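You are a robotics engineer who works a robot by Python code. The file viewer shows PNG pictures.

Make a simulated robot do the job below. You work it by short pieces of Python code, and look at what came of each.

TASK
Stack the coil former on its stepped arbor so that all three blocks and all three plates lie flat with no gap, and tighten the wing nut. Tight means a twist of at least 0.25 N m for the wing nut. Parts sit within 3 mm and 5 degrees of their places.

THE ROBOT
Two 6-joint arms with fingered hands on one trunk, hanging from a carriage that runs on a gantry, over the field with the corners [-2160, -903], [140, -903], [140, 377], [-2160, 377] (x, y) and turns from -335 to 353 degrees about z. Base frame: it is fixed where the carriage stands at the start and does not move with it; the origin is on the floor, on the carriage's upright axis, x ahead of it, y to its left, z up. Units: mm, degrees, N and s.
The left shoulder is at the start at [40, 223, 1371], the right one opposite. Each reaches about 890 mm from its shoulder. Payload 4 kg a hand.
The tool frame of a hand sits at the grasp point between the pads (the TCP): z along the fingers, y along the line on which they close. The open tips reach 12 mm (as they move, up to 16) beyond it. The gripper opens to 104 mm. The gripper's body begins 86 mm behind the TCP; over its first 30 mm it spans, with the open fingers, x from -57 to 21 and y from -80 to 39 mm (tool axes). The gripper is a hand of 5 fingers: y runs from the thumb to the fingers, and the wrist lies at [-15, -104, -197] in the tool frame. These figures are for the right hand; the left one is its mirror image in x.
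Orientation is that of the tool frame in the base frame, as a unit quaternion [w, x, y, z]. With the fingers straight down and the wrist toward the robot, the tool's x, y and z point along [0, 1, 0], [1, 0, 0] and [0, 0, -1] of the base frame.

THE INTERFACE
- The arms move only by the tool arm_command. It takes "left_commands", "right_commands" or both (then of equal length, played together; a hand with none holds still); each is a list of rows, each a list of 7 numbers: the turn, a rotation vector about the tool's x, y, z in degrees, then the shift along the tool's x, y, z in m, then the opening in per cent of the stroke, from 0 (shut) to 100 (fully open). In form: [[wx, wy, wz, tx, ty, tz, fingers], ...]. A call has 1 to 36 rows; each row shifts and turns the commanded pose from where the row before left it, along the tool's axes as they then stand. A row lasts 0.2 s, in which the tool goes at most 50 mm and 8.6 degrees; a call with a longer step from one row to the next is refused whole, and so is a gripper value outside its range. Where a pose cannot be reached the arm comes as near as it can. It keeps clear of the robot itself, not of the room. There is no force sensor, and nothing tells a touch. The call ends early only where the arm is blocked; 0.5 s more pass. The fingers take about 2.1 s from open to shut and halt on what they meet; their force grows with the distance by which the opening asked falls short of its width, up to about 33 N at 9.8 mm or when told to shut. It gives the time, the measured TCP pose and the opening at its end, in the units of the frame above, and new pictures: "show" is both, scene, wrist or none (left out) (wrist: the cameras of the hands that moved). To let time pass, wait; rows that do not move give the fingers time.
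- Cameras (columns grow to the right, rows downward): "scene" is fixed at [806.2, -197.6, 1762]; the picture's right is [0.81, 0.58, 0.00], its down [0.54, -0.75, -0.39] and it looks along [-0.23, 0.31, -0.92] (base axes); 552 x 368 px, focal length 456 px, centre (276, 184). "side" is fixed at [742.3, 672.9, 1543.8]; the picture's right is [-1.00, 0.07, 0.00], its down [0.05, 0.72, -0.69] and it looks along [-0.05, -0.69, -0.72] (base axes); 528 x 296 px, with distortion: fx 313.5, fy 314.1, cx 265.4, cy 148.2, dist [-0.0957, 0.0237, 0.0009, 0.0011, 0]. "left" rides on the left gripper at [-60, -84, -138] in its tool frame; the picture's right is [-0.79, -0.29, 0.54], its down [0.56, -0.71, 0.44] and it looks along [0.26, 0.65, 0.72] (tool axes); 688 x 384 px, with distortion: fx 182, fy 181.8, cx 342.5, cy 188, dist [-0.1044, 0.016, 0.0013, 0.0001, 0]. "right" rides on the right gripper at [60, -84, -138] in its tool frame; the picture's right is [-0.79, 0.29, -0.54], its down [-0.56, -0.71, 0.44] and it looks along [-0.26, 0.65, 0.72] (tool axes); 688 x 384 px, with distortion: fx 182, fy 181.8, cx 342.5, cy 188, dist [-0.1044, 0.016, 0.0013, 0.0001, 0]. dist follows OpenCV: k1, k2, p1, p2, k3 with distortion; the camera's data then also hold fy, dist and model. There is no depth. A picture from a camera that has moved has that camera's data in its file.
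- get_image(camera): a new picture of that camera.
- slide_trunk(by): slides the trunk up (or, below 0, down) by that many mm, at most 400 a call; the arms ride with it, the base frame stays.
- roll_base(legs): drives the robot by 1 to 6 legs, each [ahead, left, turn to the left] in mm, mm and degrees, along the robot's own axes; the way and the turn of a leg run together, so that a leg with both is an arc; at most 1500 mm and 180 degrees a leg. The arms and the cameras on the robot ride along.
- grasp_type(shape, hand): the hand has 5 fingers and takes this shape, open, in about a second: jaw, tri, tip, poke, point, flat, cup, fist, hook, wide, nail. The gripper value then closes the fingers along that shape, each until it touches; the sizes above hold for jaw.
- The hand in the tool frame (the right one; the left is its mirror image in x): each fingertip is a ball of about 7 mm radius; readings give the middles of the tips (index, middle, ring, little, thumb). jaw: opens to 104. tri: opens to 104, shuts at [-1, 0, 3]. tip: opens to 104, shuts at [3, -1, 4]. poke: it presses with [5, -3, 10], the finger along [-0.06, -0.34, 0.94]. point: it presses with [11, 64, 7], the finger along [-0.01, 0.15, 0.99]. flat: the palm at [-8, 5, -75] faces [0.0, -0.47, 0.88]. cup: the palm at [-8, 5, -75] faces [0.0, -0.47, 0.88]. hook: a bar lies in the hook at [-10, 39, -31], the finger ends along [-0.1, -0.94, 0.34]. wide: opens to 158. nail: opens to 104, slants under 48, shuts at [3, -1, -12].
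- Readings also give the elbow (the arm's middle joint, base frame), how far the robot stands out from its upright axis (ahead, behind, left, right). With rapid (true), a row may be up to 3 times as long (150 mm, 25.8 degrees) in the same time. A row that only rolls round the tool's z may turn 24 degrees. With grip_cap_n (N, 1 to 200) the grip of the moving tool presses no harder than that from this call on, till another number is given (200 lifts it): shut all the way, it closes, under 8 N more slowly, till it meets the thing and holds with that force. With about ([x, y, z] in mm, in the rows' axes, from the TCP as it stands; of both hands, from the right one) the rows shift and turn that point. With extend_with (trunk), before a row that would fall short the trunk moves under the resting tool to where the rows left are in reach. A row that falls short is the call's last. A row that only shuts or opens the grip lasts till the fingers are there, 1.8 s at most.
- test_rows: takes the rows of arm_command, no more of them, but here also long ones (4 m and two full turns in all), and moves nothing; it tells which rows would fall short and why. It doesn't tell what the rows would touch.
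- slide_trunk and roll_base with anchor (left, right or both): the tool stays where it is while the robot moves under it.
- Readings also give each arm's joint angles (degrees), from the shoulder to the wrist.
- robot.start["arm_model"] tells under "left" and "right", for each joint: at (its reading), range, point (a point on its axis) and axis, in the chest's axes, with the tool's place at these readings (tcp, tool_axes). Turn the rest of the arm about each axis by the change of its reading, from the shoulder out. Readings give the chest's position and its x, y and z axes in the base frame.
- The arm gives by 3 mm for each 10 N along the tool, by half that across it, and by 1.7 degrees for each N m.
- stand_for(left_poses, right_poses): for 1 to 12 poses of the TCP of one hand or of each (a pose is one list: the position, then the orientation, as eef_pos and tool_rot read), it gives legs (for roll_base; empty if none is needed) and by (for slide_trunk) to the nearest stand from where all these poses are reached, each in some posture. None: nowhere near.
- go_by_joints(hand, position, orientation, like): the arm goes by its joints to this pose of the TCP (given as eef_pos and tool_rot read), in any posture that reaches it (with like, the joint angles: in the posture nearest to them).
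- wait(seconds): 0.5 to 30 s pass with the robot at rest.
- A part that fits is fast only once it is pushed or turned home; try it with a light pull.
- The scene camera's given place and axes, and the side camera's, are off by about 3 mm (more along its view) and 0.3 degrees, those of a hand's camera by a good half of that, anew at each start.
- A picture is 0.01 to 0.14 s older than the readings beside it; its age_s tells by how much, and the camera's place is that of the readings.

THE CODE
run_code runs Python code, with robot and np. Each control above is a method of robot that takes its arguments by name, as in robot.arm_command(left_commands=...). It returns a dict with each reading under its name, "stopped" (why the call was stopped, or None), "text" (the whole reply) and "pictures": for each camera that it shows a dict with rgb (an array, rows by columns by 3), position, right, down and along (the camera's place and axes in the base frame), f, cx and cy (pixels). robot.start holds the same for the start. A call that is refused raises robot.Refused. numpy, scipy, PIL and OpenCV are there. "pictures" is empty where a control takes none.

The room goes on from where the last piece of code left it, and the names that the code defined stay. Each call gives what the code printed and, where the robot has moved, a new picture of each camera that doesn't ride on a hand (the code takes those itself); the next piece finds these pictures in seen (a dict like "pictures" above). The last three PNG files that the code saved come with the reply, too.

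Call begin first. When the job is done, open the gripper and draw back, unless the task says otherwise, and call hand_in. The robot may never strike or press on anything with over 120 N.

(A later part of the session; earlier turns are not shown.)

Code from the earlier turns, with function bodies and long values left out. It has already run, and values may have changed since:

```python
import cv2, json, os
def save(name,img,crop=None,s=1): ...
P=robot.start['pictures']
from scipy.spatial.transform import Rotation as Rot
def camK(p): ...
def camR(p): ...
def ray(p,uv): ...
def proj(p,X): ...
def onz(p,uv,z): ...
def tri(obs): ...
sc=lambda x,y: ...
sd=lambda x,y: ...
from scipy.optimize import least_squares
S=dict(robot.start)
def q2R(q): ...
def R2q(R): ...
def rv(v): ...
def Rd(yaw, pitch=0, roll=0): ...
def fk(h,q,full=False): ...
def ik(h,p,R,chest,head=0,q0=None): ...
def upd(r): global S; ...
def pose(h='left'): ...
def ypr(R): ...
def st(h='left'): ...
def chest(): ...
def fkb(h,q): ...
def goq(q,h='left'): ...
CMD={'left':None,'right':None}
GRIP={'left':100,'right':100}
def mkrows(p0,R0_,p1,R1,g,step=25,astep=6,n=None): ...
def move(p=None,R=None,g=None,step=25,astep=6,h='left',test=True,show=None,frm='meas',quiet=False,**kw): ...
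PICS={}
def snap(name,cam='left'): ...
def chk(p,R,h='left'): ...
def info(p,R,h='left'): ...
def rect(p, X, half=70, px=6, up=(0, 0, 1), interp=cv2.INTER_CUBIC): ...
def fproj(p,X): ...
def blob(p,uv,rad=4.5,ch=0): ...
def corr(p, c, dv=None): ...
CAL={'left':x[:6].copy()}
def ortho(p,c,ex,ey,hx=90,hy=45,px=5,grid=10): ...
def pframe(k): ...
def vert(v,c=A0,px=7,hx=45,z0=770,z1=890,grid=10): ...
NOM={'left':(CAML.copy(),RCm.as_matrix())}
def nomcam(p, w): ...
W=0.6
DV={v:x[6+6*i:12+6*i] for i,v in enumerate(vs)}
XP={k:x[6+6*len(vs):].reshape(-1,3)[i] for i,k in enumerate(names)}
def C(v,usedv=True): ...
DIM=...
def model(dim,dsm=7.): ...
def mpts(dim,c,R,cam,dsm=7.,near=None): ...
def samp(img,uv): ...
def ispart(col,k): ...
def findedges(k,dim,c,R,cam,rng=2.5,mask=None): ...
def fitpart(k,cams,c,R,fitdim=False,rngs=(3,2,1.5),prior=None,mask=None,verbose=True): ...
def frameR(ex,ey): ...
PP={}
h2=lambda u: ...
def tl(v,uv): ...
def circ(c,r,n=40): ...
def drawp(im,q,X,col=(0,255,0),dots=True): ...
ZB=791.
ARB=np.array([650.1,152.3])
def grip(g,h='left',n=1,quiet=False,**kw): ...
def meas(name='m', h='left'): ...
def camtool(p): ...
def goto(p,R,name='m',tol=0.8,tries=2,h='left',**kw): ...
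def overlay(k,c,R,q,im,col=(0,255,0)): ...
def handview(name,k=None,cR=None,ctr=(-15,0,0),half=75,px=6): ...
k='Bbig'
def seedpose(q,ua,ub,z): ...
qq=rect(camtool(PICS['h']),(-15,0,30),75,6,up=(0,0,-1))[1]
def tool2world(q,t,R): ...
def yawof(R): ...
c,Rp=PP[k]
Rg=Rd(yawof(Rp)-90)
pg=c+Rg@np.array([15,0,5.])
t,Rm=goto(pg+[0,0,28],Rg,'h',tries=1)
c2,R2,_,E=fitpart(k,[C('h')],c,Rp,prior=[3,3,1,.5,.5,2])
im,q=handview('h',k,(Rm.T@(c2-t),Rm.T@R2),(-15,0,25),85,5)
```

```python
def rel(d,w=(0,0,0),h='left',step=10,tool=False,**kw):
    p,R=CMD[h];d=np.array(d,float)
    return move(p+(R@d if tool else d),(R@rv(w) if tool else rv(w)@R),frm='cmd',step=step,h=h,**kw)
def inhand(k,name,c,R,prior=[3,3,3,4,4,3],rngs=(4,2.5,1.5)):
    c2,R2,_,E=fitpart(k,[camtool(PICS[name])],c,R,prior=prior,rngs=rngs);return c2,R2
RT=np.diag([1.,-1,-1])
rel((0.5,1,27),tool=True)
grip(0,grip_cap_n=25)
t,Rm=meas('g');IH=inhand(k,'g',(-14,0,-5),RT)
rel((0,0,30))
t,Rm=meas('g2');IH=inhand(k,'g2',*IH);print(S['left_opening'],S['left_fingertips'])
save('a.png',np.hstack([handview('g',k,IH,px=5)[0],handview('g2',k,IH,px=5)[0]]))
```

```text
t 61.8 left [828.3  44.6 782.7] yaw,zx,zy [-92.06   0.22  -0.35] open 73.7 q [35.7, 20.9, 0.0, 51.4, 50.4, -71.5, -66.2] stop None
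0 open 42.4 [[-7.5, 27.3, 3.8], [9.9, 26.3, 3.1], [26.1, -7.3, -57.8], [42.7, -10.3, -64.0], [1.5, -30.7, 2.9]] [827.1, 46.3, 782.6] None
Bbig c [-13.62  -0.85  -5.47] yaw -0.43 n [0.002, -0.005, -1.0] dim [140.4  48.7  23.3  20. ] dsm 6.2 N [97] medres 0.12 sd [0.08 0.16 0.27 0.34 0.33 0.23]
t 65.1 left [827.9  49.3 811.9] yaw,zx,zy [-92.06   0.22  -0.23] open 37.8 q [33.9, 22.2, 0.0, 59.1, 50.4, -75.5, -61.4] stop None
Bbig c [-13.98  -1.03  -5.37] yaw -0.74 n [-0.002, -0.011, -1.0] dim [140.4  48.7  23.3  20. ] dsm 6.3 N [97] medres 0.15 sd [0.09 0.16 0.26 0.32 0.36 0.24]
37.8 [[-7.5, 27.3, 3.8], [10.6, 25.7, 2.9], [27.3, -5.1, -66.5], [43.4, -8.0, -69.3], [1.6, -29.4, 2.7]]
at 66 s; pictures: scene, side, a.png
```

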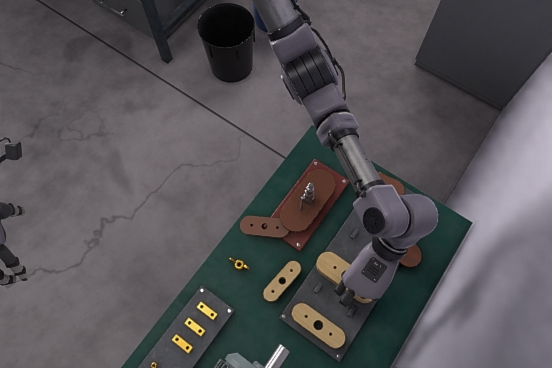

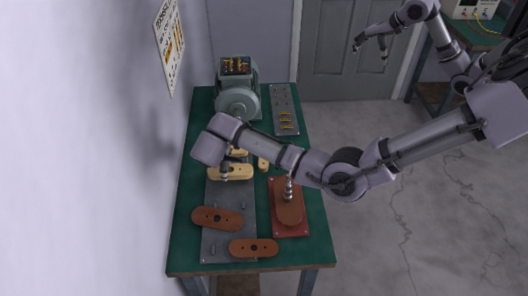

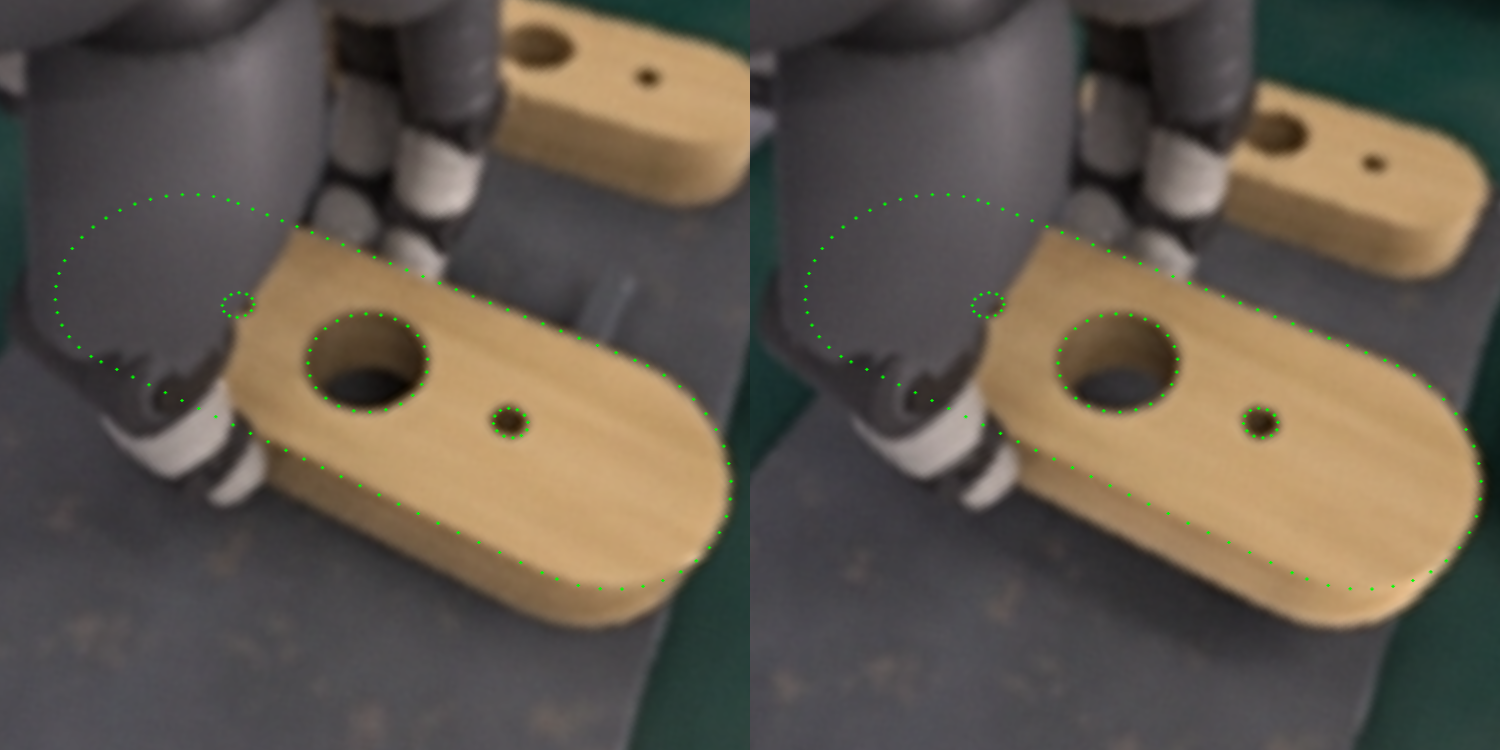

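```python
for v in ['h','g','g2']:
    p=PICS[v];t,R=p['tcp'];print(v,t,R.T@(p['position']-t))
    fitpart('Bsm',[C(v)],*PP['Bsm'],prior=[3,3,3,.1,.1,.1])
    fitpart('Bmid',[C(v)],*PP['Bmid'],prior=[3,3,3,.1,.1,.1])
print(PP['Bsm'][0],PP['Bmid'][0],CMD['left'][0],fkb('left',S['left_joint angles'])[0])
```

```text
h [827.3  46.  810.3] [ -59.83  -84.34 -138.68]
Bsm c [706.51 -31.15 779.26] yaw 83.59 n [-0.005, 0.011, 1.0] dim [104.7  34.1  15.3  20. ] dsm 5.8 N [104] medres 0.12 sd [0.27 0.58 0.62 0.1  0.27 0.11]
Bmid c [819.81 -63.26 788.12] yaw 0.08 n [-0.006, 0.031, 1.0] dim [122.5  41.   18.9  20. ] dsm 5.3 N [88] medres 0.10 sd [0.1  0.36 0.33 0.1  0.09 0.1 ]
g [827.1  46.3 782.6] [ -60.63  -84.21 -138.68]
Bsm c [705.74 -31.45 779.31] yaw 83.86 n [-0.005, 0.011, 1.0] dim [104.7  34.1  15.3  20. ] dsm 5.8 N [106] medres 0.11 sd [0.25 0.55 0.5  0.1  0.24 0.18]
Bmid c [819.19 -64.26 787.58] yaw 0.06 n [-0.006, 0.031, 1.0] dim [122.5  41.   18.9  20. ] dsm 5.8 N [84] medres 0.05 sd [0.1  0.48 0.33 0.1  0.09 0.1 ]
g2 [827.9  49.3 811.8] [ -59.75  -82.14 -138.27]
Bsm c [706.59 -29.86 780.19] yaw 83.62 n [-0.006, 0.005, 1.0] dim [104.7  34.1  15.3  20. ] dsm 5.7 N [107] medres 0.11 sd [0.21 0.42 0.45 0.1  0.14 0.13]
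Bmid c [819.73 -63.21 787.78] yaw 0.07 n [-0.005, 0.031, 0.999] dim [122.5  41.   18.9  20. ] dsm 6.1 N [84] medres 0.08 sd [0.12 0.52 0.44 0.1  0.12 0.1 ]
[706.88 -30.46 780.69] [819.78 -62.57 789.31] [828.56  43.82 814.23] [828.83  47.11 812.25]
at 66 s; pictures: none, as the robot has not moved
```

```python
RW=np.array([[0,1,0],[-1,0,0],[0,0,1.]]).T
def tcpfor(cw,IH,Rw=RW):
    R=Rw@IH[1].T;return np.array(cw,float)-R@IH[0],R
def sync(h='left'):
    CMD[h]=meas('s',h)
CMD['left']=(t,Rm)
rel((0,0,115),step=25)
p,R=tcpfor((ARB[0],ARB[1],935),IH);info(p,R)
move(p,R,frm='cmd')
p,R=tcpfor((ARB[0],ARB[1],912),IH)
t,Rm=goto(p,R,'a')
IH=inhand(k,'a',*IH);print('part centre',t+Rm@IH[0],(Rm@IH[1]).round(3).tolist())
def arbmodel():
    X=[circ((ARB[0],ARB[1],ZB+z),d/2,24) for z,d in [(0,22.6),(20,22.6),(44,18.6),(68,14.6),(89,10)]]
    X+=[circ((ARB[0],ARB[1]-30,z),2.5,10) for z in (ZB,866)]
    return np.vstack(X)
def arbview(name,z=840,half=80,px=6,k=None,IH=None,cam=None):
    cam=cam or C(name);im,q=rect(cam,(ARB[0],ARB[1]-10,z),half,px);im=im.copy();drawp(im,q,arbmodel(),(0,255,255))
    return im
save('a.png',arbview('a'));save('b.png',PICS['a']['rgb'],None,2)
```

```text
t 67.0 left [829.6  45.9 927.9] yaw,zx,zy [-92.06   0.22  -0.23] open 37.8 q [34.7, 26.5, 0.0, 77.5, 52.4, -88.9, -47.6] stop None
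q [ -3.12   2.64   0.   129.49 -22.23 -98.34  36.06] 0.0 14.5 elbow [335.34 326.14 947.75] wrist [ 549.32  183.04 1128.  ] cam [ 568.07  107.67 1068.69]
t 70.6 left [650.5 163.2 932.9] yaw,zx,zy [-0.81 -1.13  0.01] open 37.8 q [-2.2, 2.1, 0.0, 129.2, -22.6, -99.1, 35.3] stop None
goto [651.25 166.26 906.58] err [0.29 0.7  0.25] [0.1  0.23 0.05] q [-5.7, 2.4, 0.0, 126.9, -22.3, -93.2, 37.9] None
Bbig c [-13.99  -1.12  -5.4 ] yaw -1.48 n [-0.024, -0.01, -1.0] dim [140.4  48.7  23.3  20. ] dsm 6.4 N [90] medres 0.14 sd [0.1  0.19 0.29 0.34 0.4  0.3 ]
part centre [649.69 151.61 911.8 ] [[-0.012, -1.0, -0.002], [1.0, -0.012, -0.02], [0.02, -0.003, 1.0]]
at 73 s; pictures: scene, side, a.png, b.png
```

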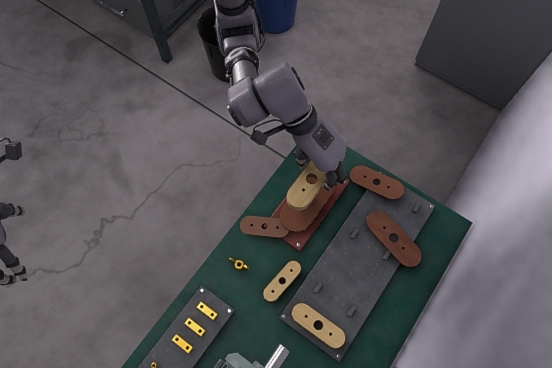

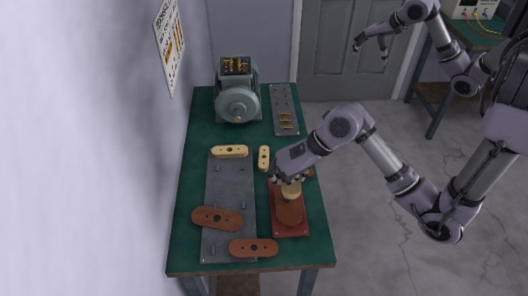

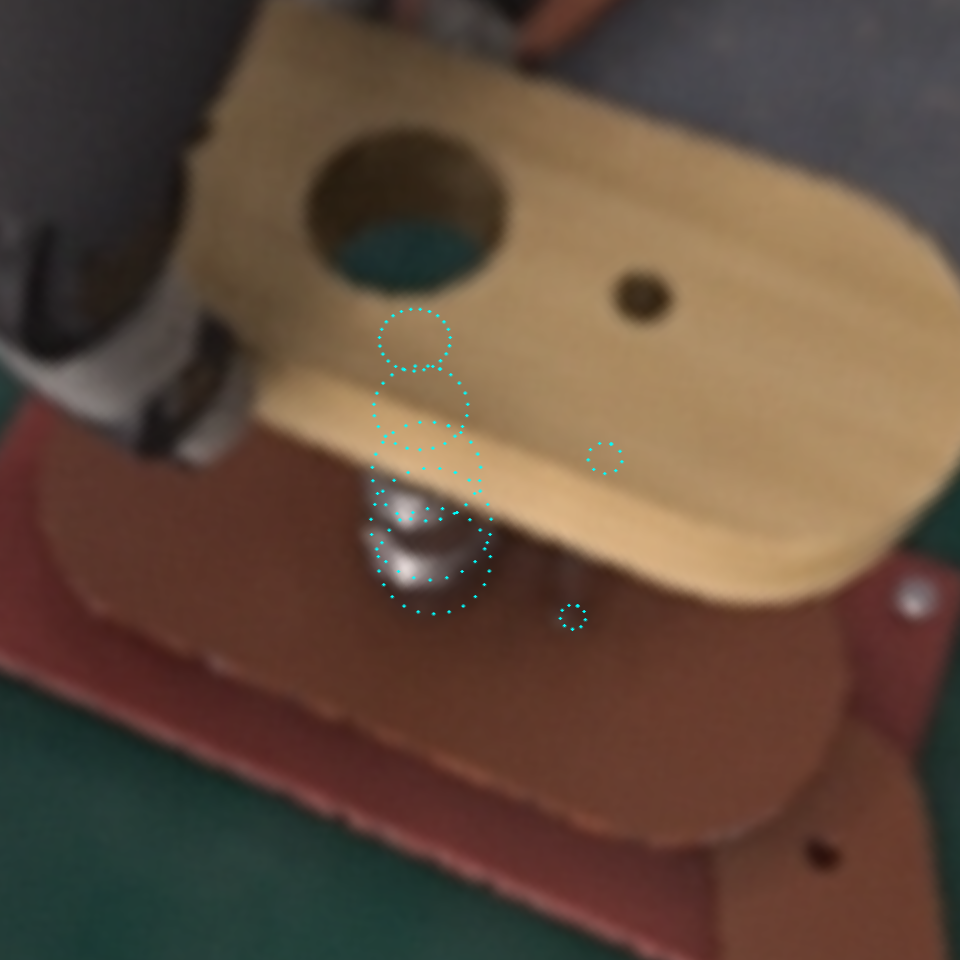

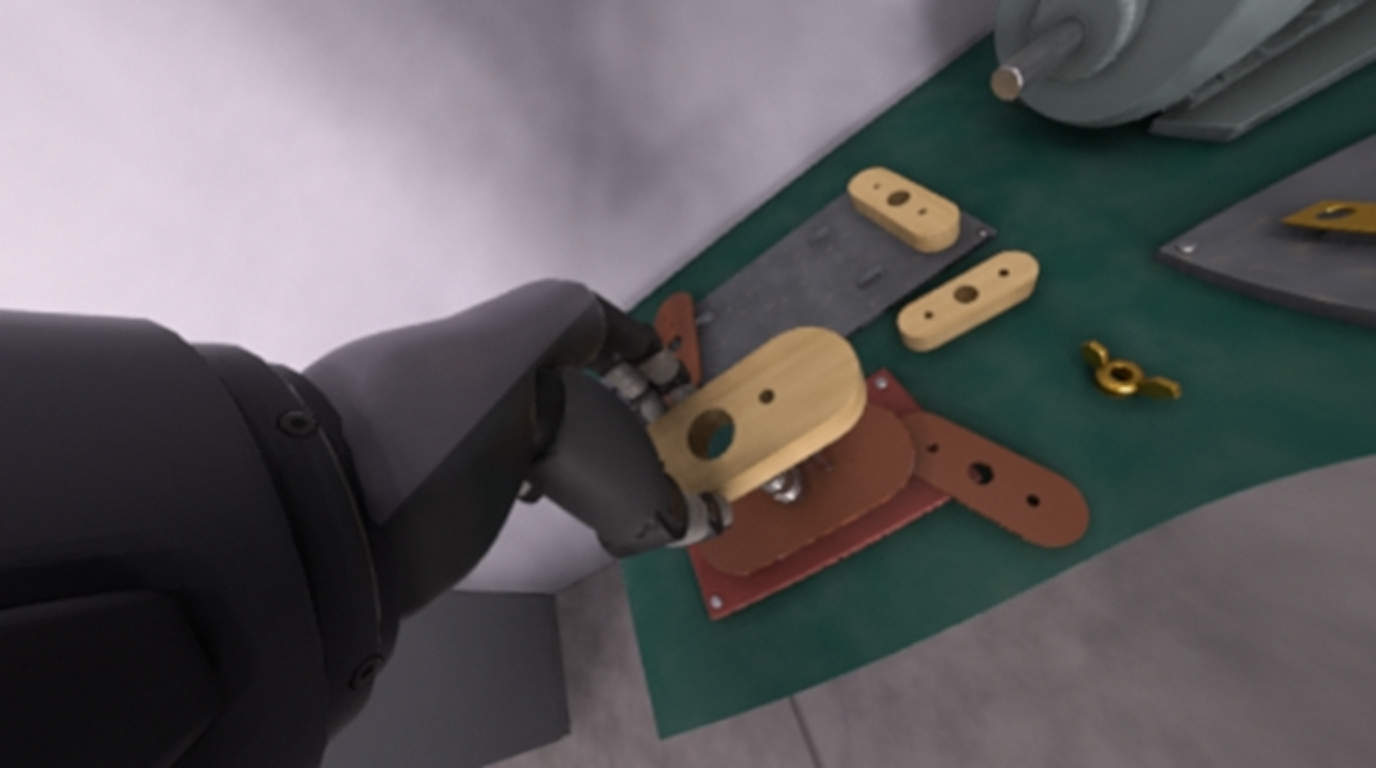

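```python
def bright(p,uv,rad=4):
    q=dict(p);q['rgb']=255-p['rgb'];return blob(q,uv,rad,1)
g2=tri([(C('v2'),bright(PICS['v2'],h2((1044,263)))),(C('v4'),bright(PICS['v4'],h2((798,273)))),(C('v8'),bright(PICS['v8'],h2((1128,238)))),(C('h',0),bright(PICS['h'],fproj(C('h'),np.array([[750,-88,769.]]))[0]))]);print(g2)
t1=tri([(C('v1'),bright(PICS['v1'],h2((935,293)))),(C('v3'),bright(PICS['v3'],h2((758,243)))),(C('v4'),bright(PICS['v4'],h2((855,178)))),(C('a'),bright(PICS['a'],h2((1186,248))))]);print(t1)
def hole(k,s): c,R=PP[k];return c+R[:,0]*30*s
LM={'scr1':XP['scr1'],'scr2':XP['scr2'],'scr3':XP['scr3'],'g2':g2[0],
    'Psm_a':hole('Psm',-1),'Psm_b':hole('Psm',1),'Bsm_a':hole('Bsm',-1),'Bsm_b':hole('Bsm',1),'Bsm_c':hole('Bsm',0),'Bmid_c':hole('Bmid',0)}
def patch(cam,X,h,px=4):
    return ortho(cam,X,(1,0,0),(0,1,0),h,h,px,0).astype(np.float32)
def localize(name,refs=('v2','v8'),skip=(),verbose=True):
    cam=C(name,False);Xs=[];us=[];nm=[]
    for kk,X in LM.items():
        if kk.split('_')[0] in skip: continue
        u=fproj(cam,X[None])[0]
        if not(8<u[0]<680 and 8<u[1]<376): continue
        h=13 if kk.endswith('_c') else 8;cur=patch(cam,X,h+4);offs=[]
        for v in refs:
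            m=cv2.matchTemplate(cur,patch(C(v),X,h),cv2.TM_CCOEFF_NORMED);_,mx,_,(i,j)=cv2.minMaxLoc(m)
            if mx<.85 or not(0<i<m.shape[1]-1 and 0<j<m.shape[0]-1): continue
            di=.5*(m[j,i-1]-m[j,i+1])/(m[j,i-1]-2*mx+m[j,i+1]);dj=.5*(m[j-1,i]-m[j+1,i])/(m[j-1,i]-2*mx+m[j+1,i])
            offs.append([(i+di-16)/4,-(j+dj-16)/4,0])
        if offs: Xs.append(X);us.append(fproj(cam,(X+np.mean(offs,0))[None])[0]);nm.append(kk)
    Xs=np.array(Xs);us=np.array(us);base=nomcam(PICS[name],W);cal=CAL[PICS[name].get('cam','left')]
    f=lambda d:np.r_[((fproj(corr(base,cal,d),Xs)-us)/.2).ravel(),d[:3]/.07,d[3:]/.6]
    s=least_squares(f,np.zeros(6),loss='soft_l1');DV[name]=s.x
    if verbose: print('loc',s.x,nm,'rms %.2f'%(np.sqrt(np.mean(s.fun[:-6]**2))*.2))
    o,Rc=NOM['left'];q=corr(base,np.zeros(6),s.x);R=camR(q)@Rc.T;return q['position']-R@o,R
tL,RL=localize('a');print(tL-t)
def report(tL,RL,IH,T):
    cw=tL+RL@IH[0];Rw=RL@IH[1];cb=cw-T*Rw[:,2];pb=cb-30*Rw[:,0]
    print('top z %.1f'%cw[2],'centre err',cb[:2]-ARB,'pin err',pb[:2]-ARB+[0,30],'normal',Rw[:,2].round(3).tolist());return cw,Rw
report(tL,RL,IH,20)
save('a.png',np.hstack([handview('g2',k,IH,ctr=(-35,0,0),half=60,px=6)[0],handview('a',k,IH,ctr=(-35,0,0),half=60,px=6)[0]]))
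```

```text
(array([751.2 , -89.09, 765.95]), [array([0., 0.]), array([ 0.6, -0.9]), array([-0.1,  0.3]), array([-0.9,  1. ])])
(array([ 649.87, -145.63,  769.81]), [array([-0.1,  0. ]), array([-0. , -0.1]), array([0. , 0.1]), array([0.1, 0. ])])
loc [-0.02 -0.03 -0.15  0.39 -0.24  0.06] ['scr1', 'scr3', 'g2', 'Psm_a', 'Psm_b', 'Bsm_a', 'Bsm_b', 'Bsm_c', 'Bmid_c'] rms 0.12
[ 0.39 -0.24  0.06]
top z 911.9 centre err [ 0.   -0.54] pin err [ 0.28 -0.54] normal [-0.003, -0.019, 1.0]
at 73 s; pictures: a.png
```

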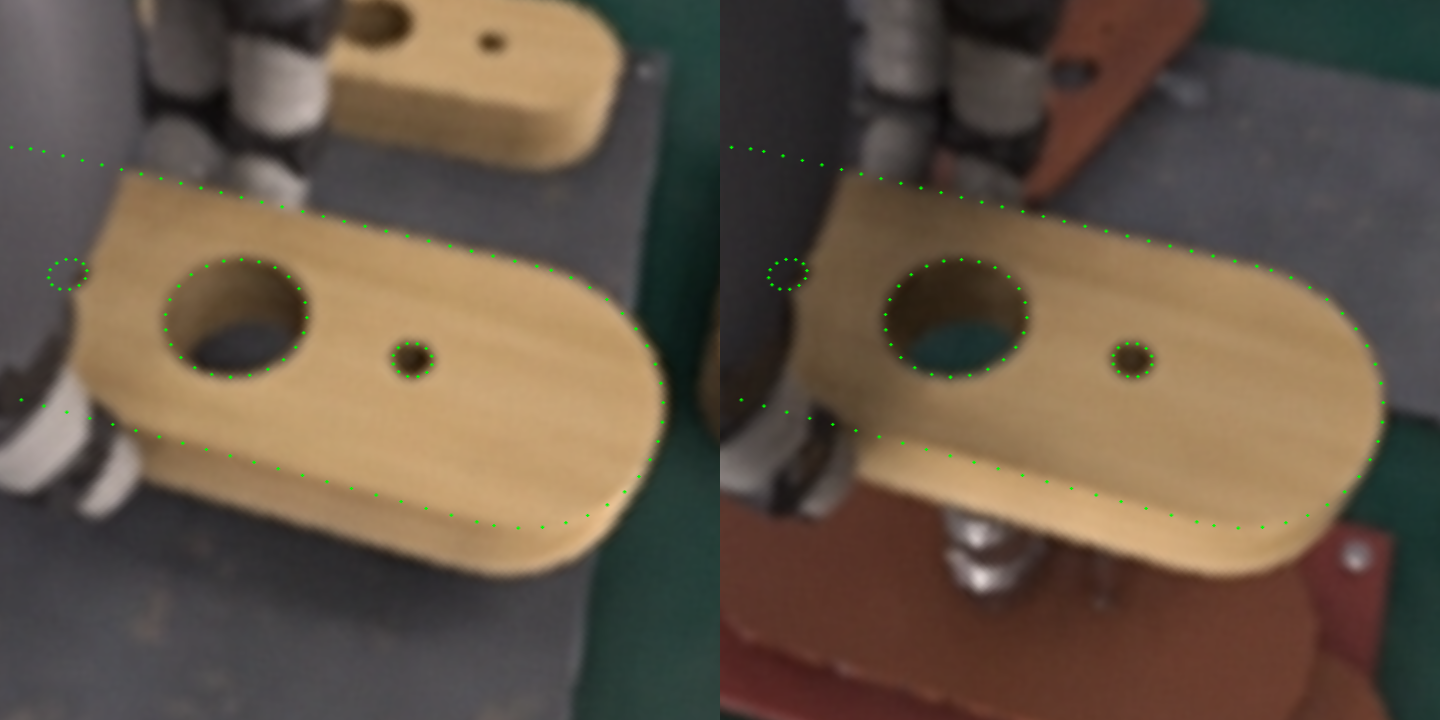

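```python
LM['t1']=t1[0];LM.pop('g2')
def avgIH(L): return np.mean([a[0] for a in L],0),Rot.from_matrix([a[1] for a in L]).mean().as_matrix()
IHs=[inhand(k,v,*IH) for v in('g','g2','a')];IH=avgIH(IHs)
def servo(k,ztop,IH,name='a',tries=3,tol=.35,skip=(),step=6,dxy=(0,0)):
    T=DIM[k][3];p,R=tcpfor((ARB[0]+dxy[0],ARB[1]+dxy[1],ztop),IH)
    for i in range(tries+1):
        move(p,R,frm='cmd',quiet=True,step=step)
        meas(name);tL,RL=localize(name,skip=skip,verbose=(i==0));cw,Rw=report(tL,RL,IH,T)
        CMD['left']=(tL,RL)
        pb=cw-T*Rw[:,2]-30*Rw[:,0];e=np.r_[pb[:2]-ARB-dxy+[0,30],cw[:2]-ARB-dxy]
        if np.abs(e).max()<tol or S['stopped']: break
    return tL,RL
CMD['left']=(tL,RL)
tL,RL=servo(k,891,IH)
IH2=inhand(k,'a',*IH)
save('a.png',arbview('a',860,60,7))
```

```text
Bbig c [-13.63  -0.87  -5.54] yaw -0.44 n [0.003, -0.003, -1.0] dim [140.4  48.7  23.3  20. ] dsm 6.2 N [97] medres 0.13 sd [0.08 0.16 0.27 0.35 0.33 0.22]
Bbig c [-14.01  -1.07  -5.43] yaw -0.81 n [-0.005, -0.012, -1.0] dim [140.4  48.7  23.3  20. ] dsm 6.3 N [97] medres 0.12 sd [0.1  0.17 0.28 0.32 0.38 0.26]
Bbig c [-14.01  -1.1   -5.41] yaw -1.51 n [-0.026, -0.009, -1.0] dim [140.4  48.7  23.3  20. ] dsm 6.4 N [90] medres 0.13 sd [0.12 0.19 0.3  0.36 0.41 0.3 ]
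loc [ 0.01 -0.02 -0.11  0.38 -0.31  0.11] ['scr1', 'scr3', 'Psm_a', 'Psm_b', 'Bsm_a', 'Bsm_b', 'Bsm_c', 'Bmid_c'] rms 0.21
top z 892.2 centre err [-0.63 -0.  ] pin err [-0.62 -0.  ] normal [-0.002, -0.005, 1.0]
top z 891.1 centre err [0.04 0.56] pin err [0.02 0.56] normal [0.001, 0.009, 1.0]
top z 890.6 centre err [ 0.49 -1.5 ] pin err [ 0.47 -1.5 ] normal [-0.0, -0.005, 1.0]
top z 891.6 centre err [0.31 1.09] pin err [0.28 1.09] normal [-0.0, -0.005, 1.0]
Bbig c [-14.7   -0.17  -5.49] yaw -3.14 n [-0.02, 0.01, -1.0] dim [140.4  48.7  23.3  20. ] dsm 6.5 N [91] medres 0.16 sd [0.1  0.21 0.28 0.39 0.43 0.39]
at 78 s; pictures: scene, side, a.png
```

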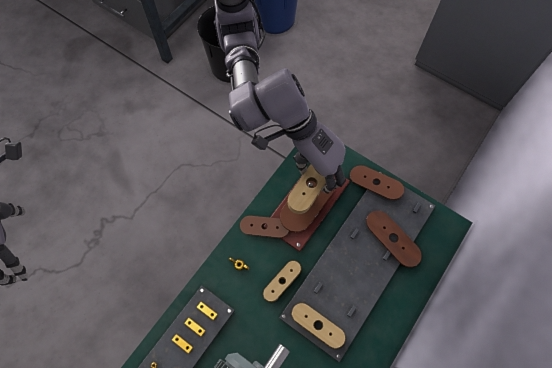

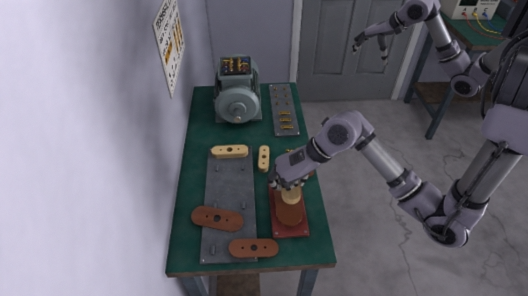

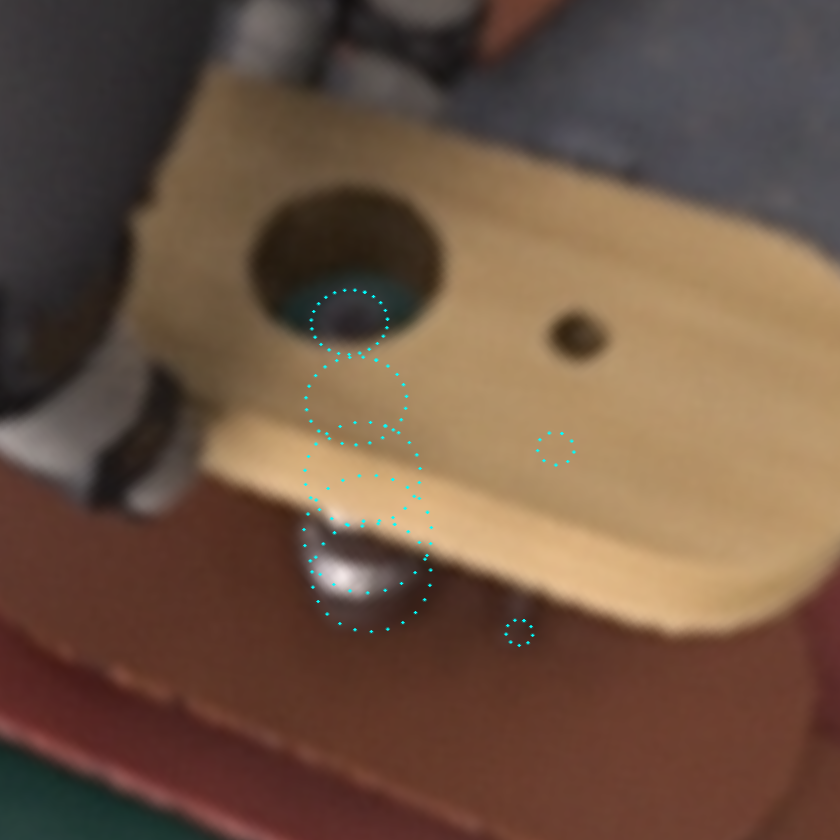

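```python
print(S['left_opening'],S['left_fingertips'])
PICS['a1']=PICS['a']
for i in range(3):
    meas('b');print(S['time'],S['left_opening'],S['left_fingertips'][:2],S['left_fingertips'][4]);inhand(k,'b',*IH2)
save('a.png',np.hstack([handview('g2',k,IH,ctr=(-25,0,0),half=65,px=6)[0],handview('b',k,IH,ctr=(-25,0,0),half=65,px=6)[0]]))
```

```text
36.5 [[-7.5, 27.3, 3.8], [10.0, 26.5, 3.8], [27.1, -3.6, -66.0], [42.9, -7.2, -70.5], [-1.5, -29.7, 2.8]]
78.5 36.5 [[-7.5, 27.3, 3.8], [10.3, 26.9, 4.5]] [-1.5, -29.7, 2.8]
Bbig c [-14.46  -0.56  -5.74] yaw -3.18 n [-0.023, 0.007, -1.0] dim [140.4  48.7  23.3  20. ] dsm 6.3 N [94] medres 0.11 sd [0.1  0.17 0.27 0.33 0.36 0.28]
79.0 36.3 [[-7.5, 27.3, 3.8], [10.3, 26.9, 4.5]] [0.2, -29.6, 2.7]
Bbig c [-14.28  -0.49  -5.55] yaw -2.32 n [-0.019, 0.007, -1.0] dim [140.4  48.7  23.3  20. ] dsm 6.4 N [95] medres 0.19 sd [0.11 0.22 0.31 0.36 0.39 0.33]
79.6 36.2 [[-7.5, 27.3, 3.8], [10.3, 26.9, 4.5]] [0.5, -30.9, 2.6]
Bbig c [-13.67  -0.88  -5.43] yaw -1.39 n [-0.015, 0.005, -1.0] dim [140.4  48.7  23.3  20. ] dsm 6.5 N [93] medres 0.16 sd [0.11 0.2  0.33 0.39 0.44 0.35]
at 80 s; pictures: scene, side, a.png
```

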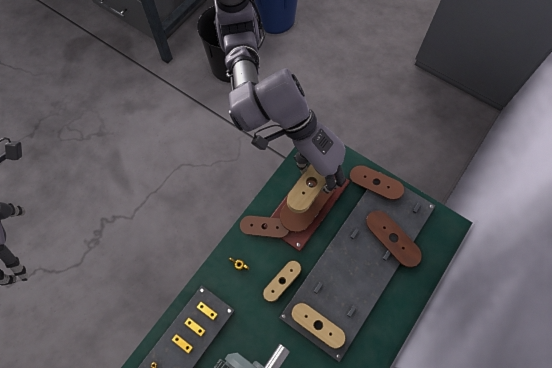

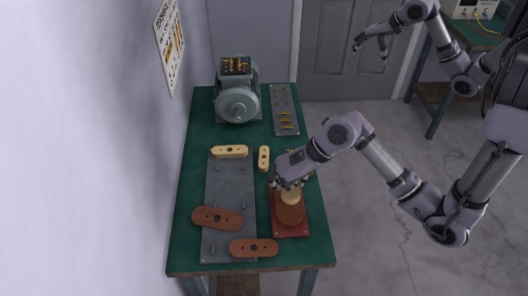

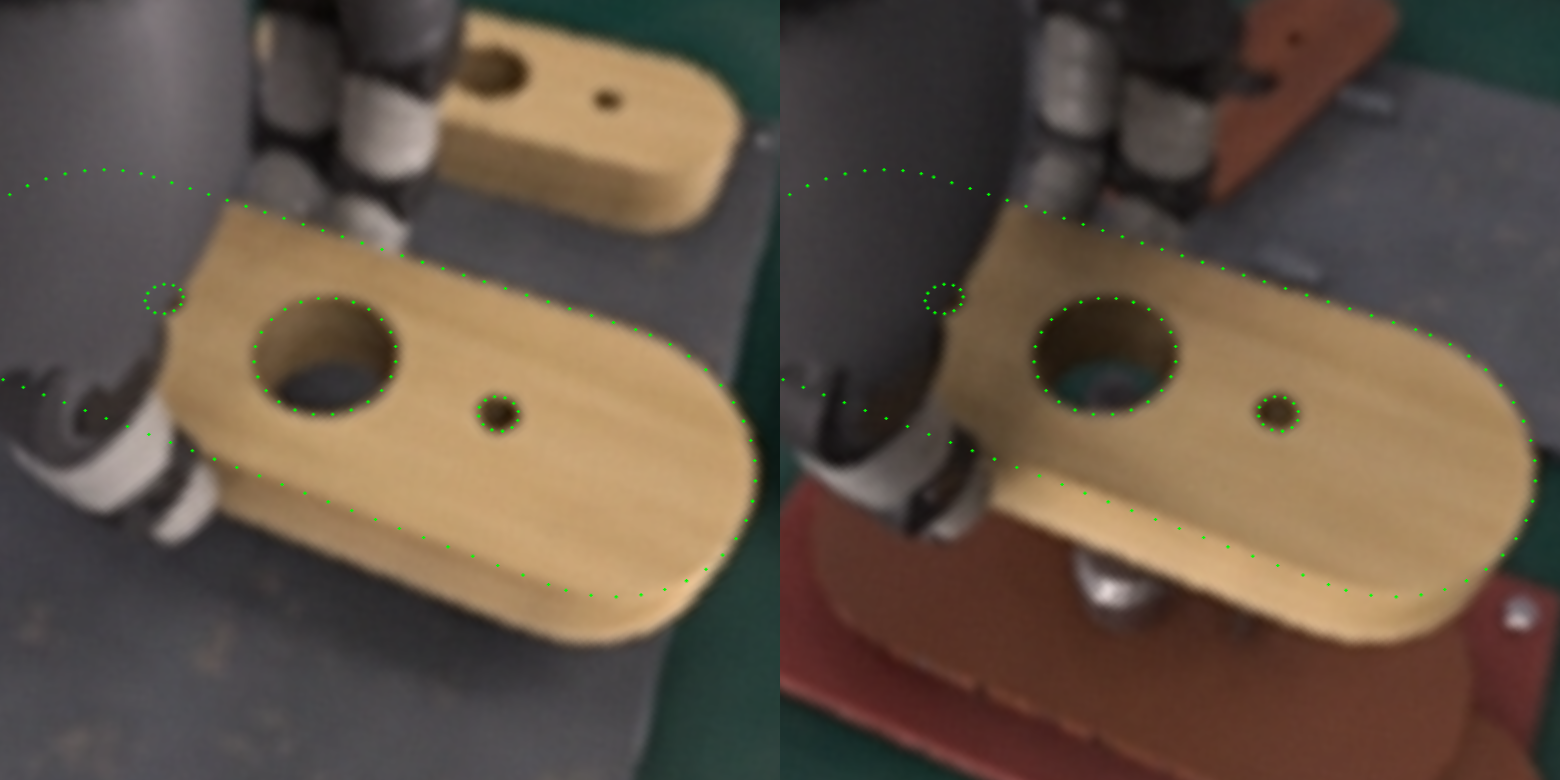

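```python
for i in range(10):
    meas('b');c_,R_,_,_=fitpart(k,[camtool(PICS['b'])],*IH,prior=[3,3,.3,.5,.5,3],verbose=False,rngs=(3,1.5))
    print(S['time'],S['left_opening'],S['left_fingertips'][:2],S['left_fingertips'][4],c_,c_-30*R_[:,0],'%.2f'%yawof(R_),S['left_eef_pos'])
```

```text
80.1 36.2 [[-7.5, 27.3, 3.8], [10.3, 26.9, 4.5]] [0.5, -30.9, 2.6] [-13.67  -0.8   -5.4 ] [-43.66  -0.2   -5.01] -1.14 [651.6, 167.2, 886.3]
80.6 36.2 [[-7.5, 27.3, 3.8], [10.3, 26.9, 4.5]] [0.5, -30.9, 2.6] [-13.67  -0.78  -5.36] [-43.66  -0.24  -5.07] -1.04 [651.6, 167.2, 886.3]
81.1 36.2 [[-7.5, 27.3, 3.8], [10.3, 26.9, 4.5]] [0.5, -30.9, 2.6] [-13.7   -0.83  -5.44] [-43.69  -0.3   -5.12] -1.02 [651.6, 167.2, 886.3]
81.6 36.2 [[-7.5, 27.3, 3.8], [10.3, 26.9, 4.5]] [0.5, -30.9, 2.6] [-13.69  -0.78  -5.32] [-43.68  -0.2   -5.05] -1.09 [651.6, 167.2, 886.3]
82.1 36.2 [[-7.5, 27.3, 3.8], [10.3, 26.9, 4.5]] [0.3, -30.5, 3.0] [-14.28  -0.73  -5.68] [-44.25   0.46  -5.16] -2.28 [651.6, 167.2, 886.3]
82.6 36.2 [[-7.5, 27.3, 3.8], [10.3, 26.9, 4.5]] [0.3, -30.5, 3.0] [-14.26  -0.64  -5.57] [-44.23   0.62  -4.97] -2.41 [651.6, 167.2, 886.3]
83.1 36.2 [[-7.5, 27.3, 3.8], [10.3, 26.9, 4.5]] [0.3, -30.5, 3.0] [-14.25  -0.62  -5.54] [-44.22   0.54  -5.04] -2.22 [651.6, 167.2, 886.3]
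83.6 36.2 [[-7.5, 27.3, 3.8], [10.3, 26.9, 4.5]] [0.3, -30.5, 3.0] [-14.25  -0.6   -5.53] [-44.23   0.54  -5.08] -2.18 [651.6, 167.2, 886.3]
84.2 36.2 [[-7.5, 27.3, 3.8], [10.3, 26.9, 4.5]] [0.3, -30.5, 3.0] [-14.27  -0.62  -5.49] [-44.23   0.73  -4.83] -2.57 [651.6, 167.2, 886.3]
84.7 36.2 [[-7.5, 27.3, 3.8], [10.3, 26.9, 4.5]] [0.3, -30.5, 3.0] [-14.04  -0.65  -5.37] [-44.02   0.3   -4.9 ] -1.82 [651.6, 167.2, 886.3]
at 85 s; pictures: scene, side
```

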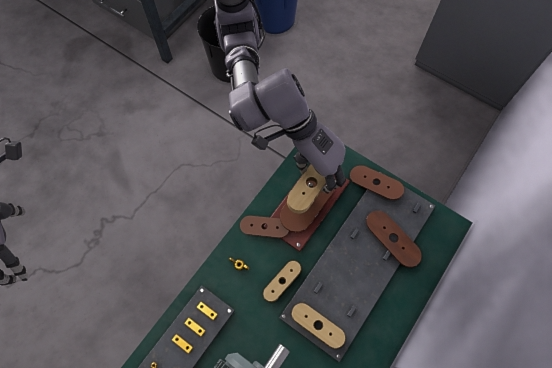

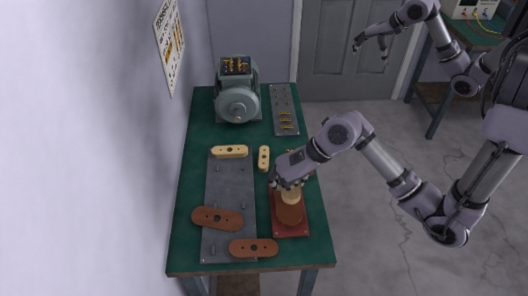

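```python
IH=(np.array([-14.0,-.7,-5.5]),rv([0,0,-1.7])@rv([0,0.7,0])@RT);print(IH[1][:,2])
def state(k,IH,name='a',skip=(),verbose=False):
    meas(name);tL,RL=localize(name,skip=skip,verbose=verbose);I2=inhand(k,name,*IH);report(tL,RL,I2,DIM[k][3]);CMD['left']=(tL,RL);return I2
def stepto(k,ztop,IH,step=3,dxy=(0,0),skip=(),name='a'):
    p,R=tcpfor((ARB[0]+dxy[0],ARB[1]+dxy[1],ztop),IH);p0=CMD['left'][0]
    rows=mkrows(p0,CMD['left'][1],np.r_[p[:2],p0[2]],R,GRIP['left'],n=1)+mkrows(np.r_[p[:2],p0[2]],R,p,R,GRIP['left'],step)
    upd(robot.arm_command(left_commands=rows));print('-- aim',ztop,S['stopped'])
    I2=state(k,IH,name,skip);print('   tcp err',CMD['left'][0]-p);return I2
state(k,IH)
I2=stepto(k,883,IH)
save('a.png',arbview('a',860,60,7))
```

```text
[-0.01  0.   -1.  ]
Bbig c [-14.02  -0.81  -5.57] yaw -1.90 n [-0.019, 0.007, -1.0] dim [140.4  48.7  23.3  20. ] dsm 6.4 N [97] medres 0.13 sd [0.1  0.17 0.27 0.35 0.36 0.28]
top z 891.8 centre err [0.32 1.12] pin err [0.8  1.12] normal [0.015, -0.015, 1.0]
-- aim 883 None
Bbig c [-13.33  -0.63  -6.06] yaw -1.67 n [0.032, 0.006, -0.999] dim [140.4  48.7  23.3  20. ] dsm 6.3 N [93] medres 0.14 sd [0.09 0.17 0.29 0.37 0.36 0.26]
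top z 884.0 centre err [ 0.87 -0.43] pin err [ 0.99 -0.39] normal [0.004, 0.052, 0.999]
   tcp err [ 0.81 -0.11  0.34]
at 87 s; pictures: scene, side, a.png
```

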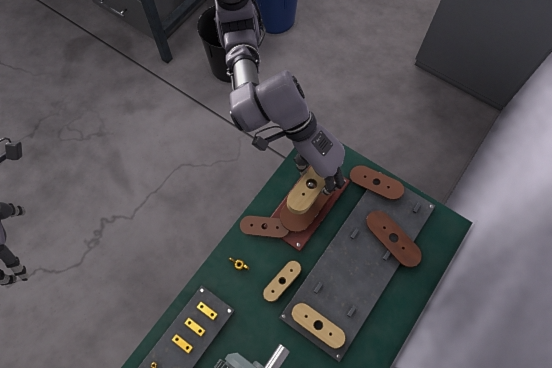

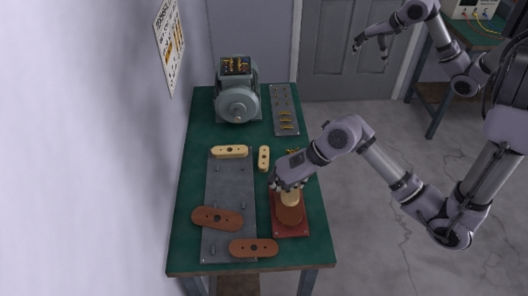

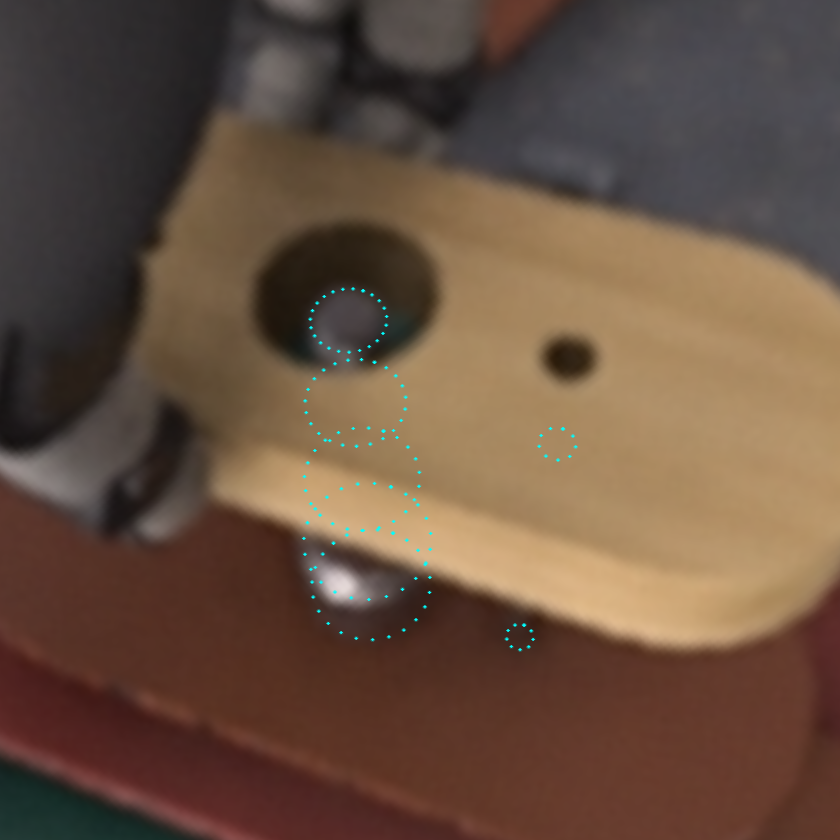

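```python
rel((-1.2,0.2,0));I2=state(k,IH)
```

```text
t 87.3 left [651.  167.3 876.9] yaw,zx,zy [-1.46  0.15 -1.14] open 36.2 q [-9.2, 2.6, 0.0, 123.9, -21.9, -86.2, 40.7] stop None
Bbig c [-13.97  -0.71  -5.44] yaw -2.00 n [-0.022, 0.004, -1.0] dim [140.4  48.7  23.3  20. ] dsm 6.5 N [94] medres 0.14 sd [0.1  0.17 0.27 0.34 0.36 0.29]
top z 882.5 centre err [-0.43  0.43] pin err [-0.1   0.43] normal [0.001, -0.004, 1.0]
at 88 s; pictures: scene, side
```

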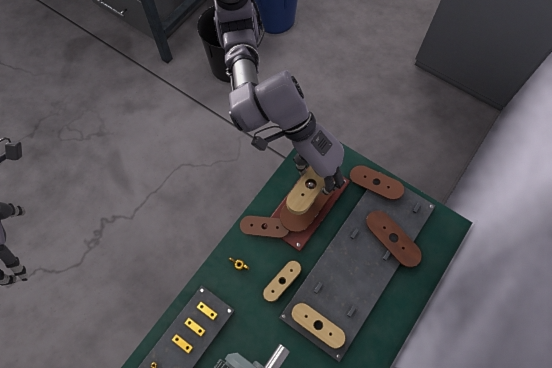

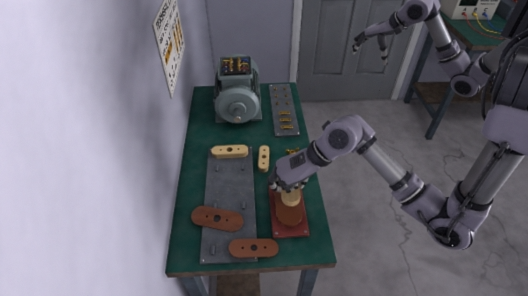

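```python
def tilt(I2,IH): return np.degrees(np.arccos(np.clip(I2[1][:,2]@IH[1][:,2],-1,1)))
def descend(k,IH,zs,skip=(),lim=2.2,**kw):
    for z in zs:
        I2=stepto(k,z,IH,skip=skip,**kw);tz=(CMD['left'][0]+CMD['left'][1]@I2[0])[2]
        if tilt(I2,IH)>lim or tz-z>2.3 or S['stopped']: print('HALT tilt',tilt(I2,IH),tz-z);return False
    return True
descend(k,IH,[874,862,850,838])
save('a.png',arbview('a',840,60,7))
```

```text
-- aim 874 None
Bbig c [-13.68  -0.21  -5.66] yaw -2.09 n [0.018, 0.01, -1.0] dim [140.4  48.7  23.3  20. ] dsm 6.3 N [91] medres 0.18 sd [0.1  0.17 0.27 0.4  0.35 0.27]
top z 874.1 centre err [-0.55 -0.22] pin err [-0.36 -0.21] normal [0.009, 0.029, 1.0]
   tcp err [-0.85  0.05 -0.01]
-- aim 862 None
Bbig c [-13.77  -0.83  -5.76] yaw -2.48 n [-0.005, 0.008, -1.0] dim [140.4  48.7  23.3  20. ] dsm 6.6 N [86] medres 0.12 sd [0.12 0.2  0.32 0.38 0.44 0.35]
top z 861.8 centre err [-0.98 -0.09] pin err [-0.6  -0.09] normal [0.007, 0.007, 1.0]
   tcp err [-0.71 -0.19 -0.41]
-- aim 850 None
Bbig c [-13.78  -0.74  -4.96] yaw -1.09 n [-0.005, -0.011, -1.0] dim [140.4  48.7  23.3  20. ] dsm 6.7 N [84] medres 0.17 sd [0.1  0.19 0.35 0.42 0.41 0.26]
top z 849.1 centre err [ 1.3  -0.24] pin err [ 0.87 -0.24] normal [-0.009, 0.006, 1.0]
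   tcp err [ 1.2  -0.33 -0.34]
-- aim 838 None
Bbig c [-14.57  -1.18  -5.75] yaw -2.93 n [-0.051, -0.014, -0.999] dim [140.4  48.7  23.3  20. ] dsm 6.9 N [78] medres 0.16 sd [0.12 0.21 0.37 0.64 0.43 0.32]
top z 838.1 centre err [-1.16  0.52] pin err [-0.33  0.55] normal [-0.014, -0.04, 0.999]
   tcp err [-1.04  0.29 -0.17]
HALT tilt 2.3963396858655464 0.06693017944110125
at 95 s; pictures: scene, side, a.png
```

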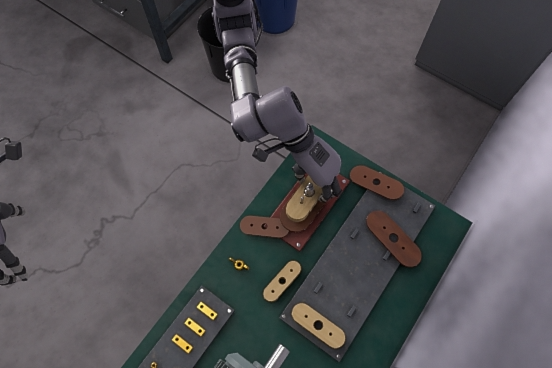

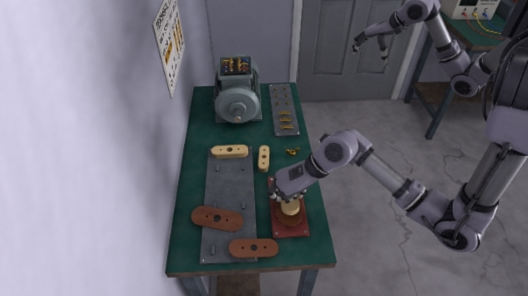

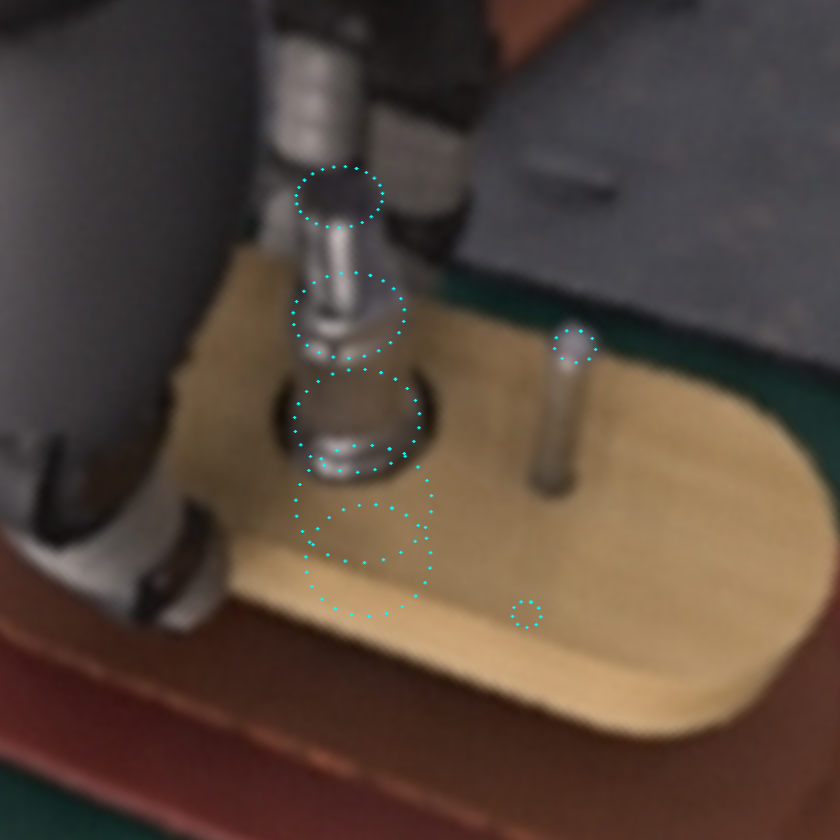

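```python
def stepto(k,ztop,IH,step=3,dxy=(0,0),skip=(),name='a',gain=.6):
    p,R=tcpfor((ARB[0]+dxy[0],ARB[1]+dxy[1],ztop),IH);p0,Rc=CMD['left']
    pl=p0[:2]+gain*(p[:2]-p0[:2]);Rg=Rc@Rot.from_rotvec(gain*Rot.from_matrix(Rc.T@R).as_rotvec()).as_matrix()
    rows=mkrows(p0,Rc,np.r_[pl,p0[2]],Rg,GRIP['left'],n=1)+mkrows(np.r_[pl,p0[2]],Rg,np.r_[pl,p[2]],Rg,GRIP['left'],step)
    upd(robot.arm_command(left_commands=rows));print('-- aim',ztop,S['stopped'])
    I2=state(k,IH,name,skip);print('   tcp err',CMD['left'][0]-p);return I2
descend(k,IH,[833,826,819],lim=3.5)
save('a.png',arbview('a',840,60,7))
```

```text
-- aim 833 None
Bbig c [-13.77  -0.9   -5.04] yaw -1.19 n [-0.022, -0.015, -1.0] dim [140.4  48.7  23.3  20. ] dsm 6.8 N [78] medres 0.15 sd [0.11 0.2  0.32 0.4  0.38 0.28]
top z 833.7 centre err [ 0.02 -0.13] pin err [-0.09 -0.12] normal [-0.014, -0.011, 1.0]
   tcp err [-0.16 -0.57  1.21]
-- aim 826 None
Bbig c [-14.54  -0.86  -5.24] yaw -2.56 n [-0.053, -0.013, -0.999] dim [140.4  48.7  23.3  20. ] dsm 6.7 N [76] medres 0.13 sd [0.1  0.22 0.37 0.39 0.44 0.3 ]
top z 824.8 centre err [-0.01  0.05] pin err [0.33 0.07] normal [-0.018, -0.035, 0.999]
   tcp err [-0.13 -0.13 -0.99]
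-- aim 819 None
Bbig c [-14.49  -0.67  -4.9 ] yaw -2.40 n [-0.046, -0.016, -0.999] dim [140.4  48.7  23.3  20. ] dsm 6.7 N [73] medres 0.14 sd [0.12 0.19 0.41 0.65 0.42 0.26]
top z 818.4 centre err [-0.11  0.35] pin err [0.18 0.37] normal [-0.017, -0.035, 0.999]
   tcp err [-0.43  0.15 -0.01]
at 100 s; pictures: scene, side, a.png
```

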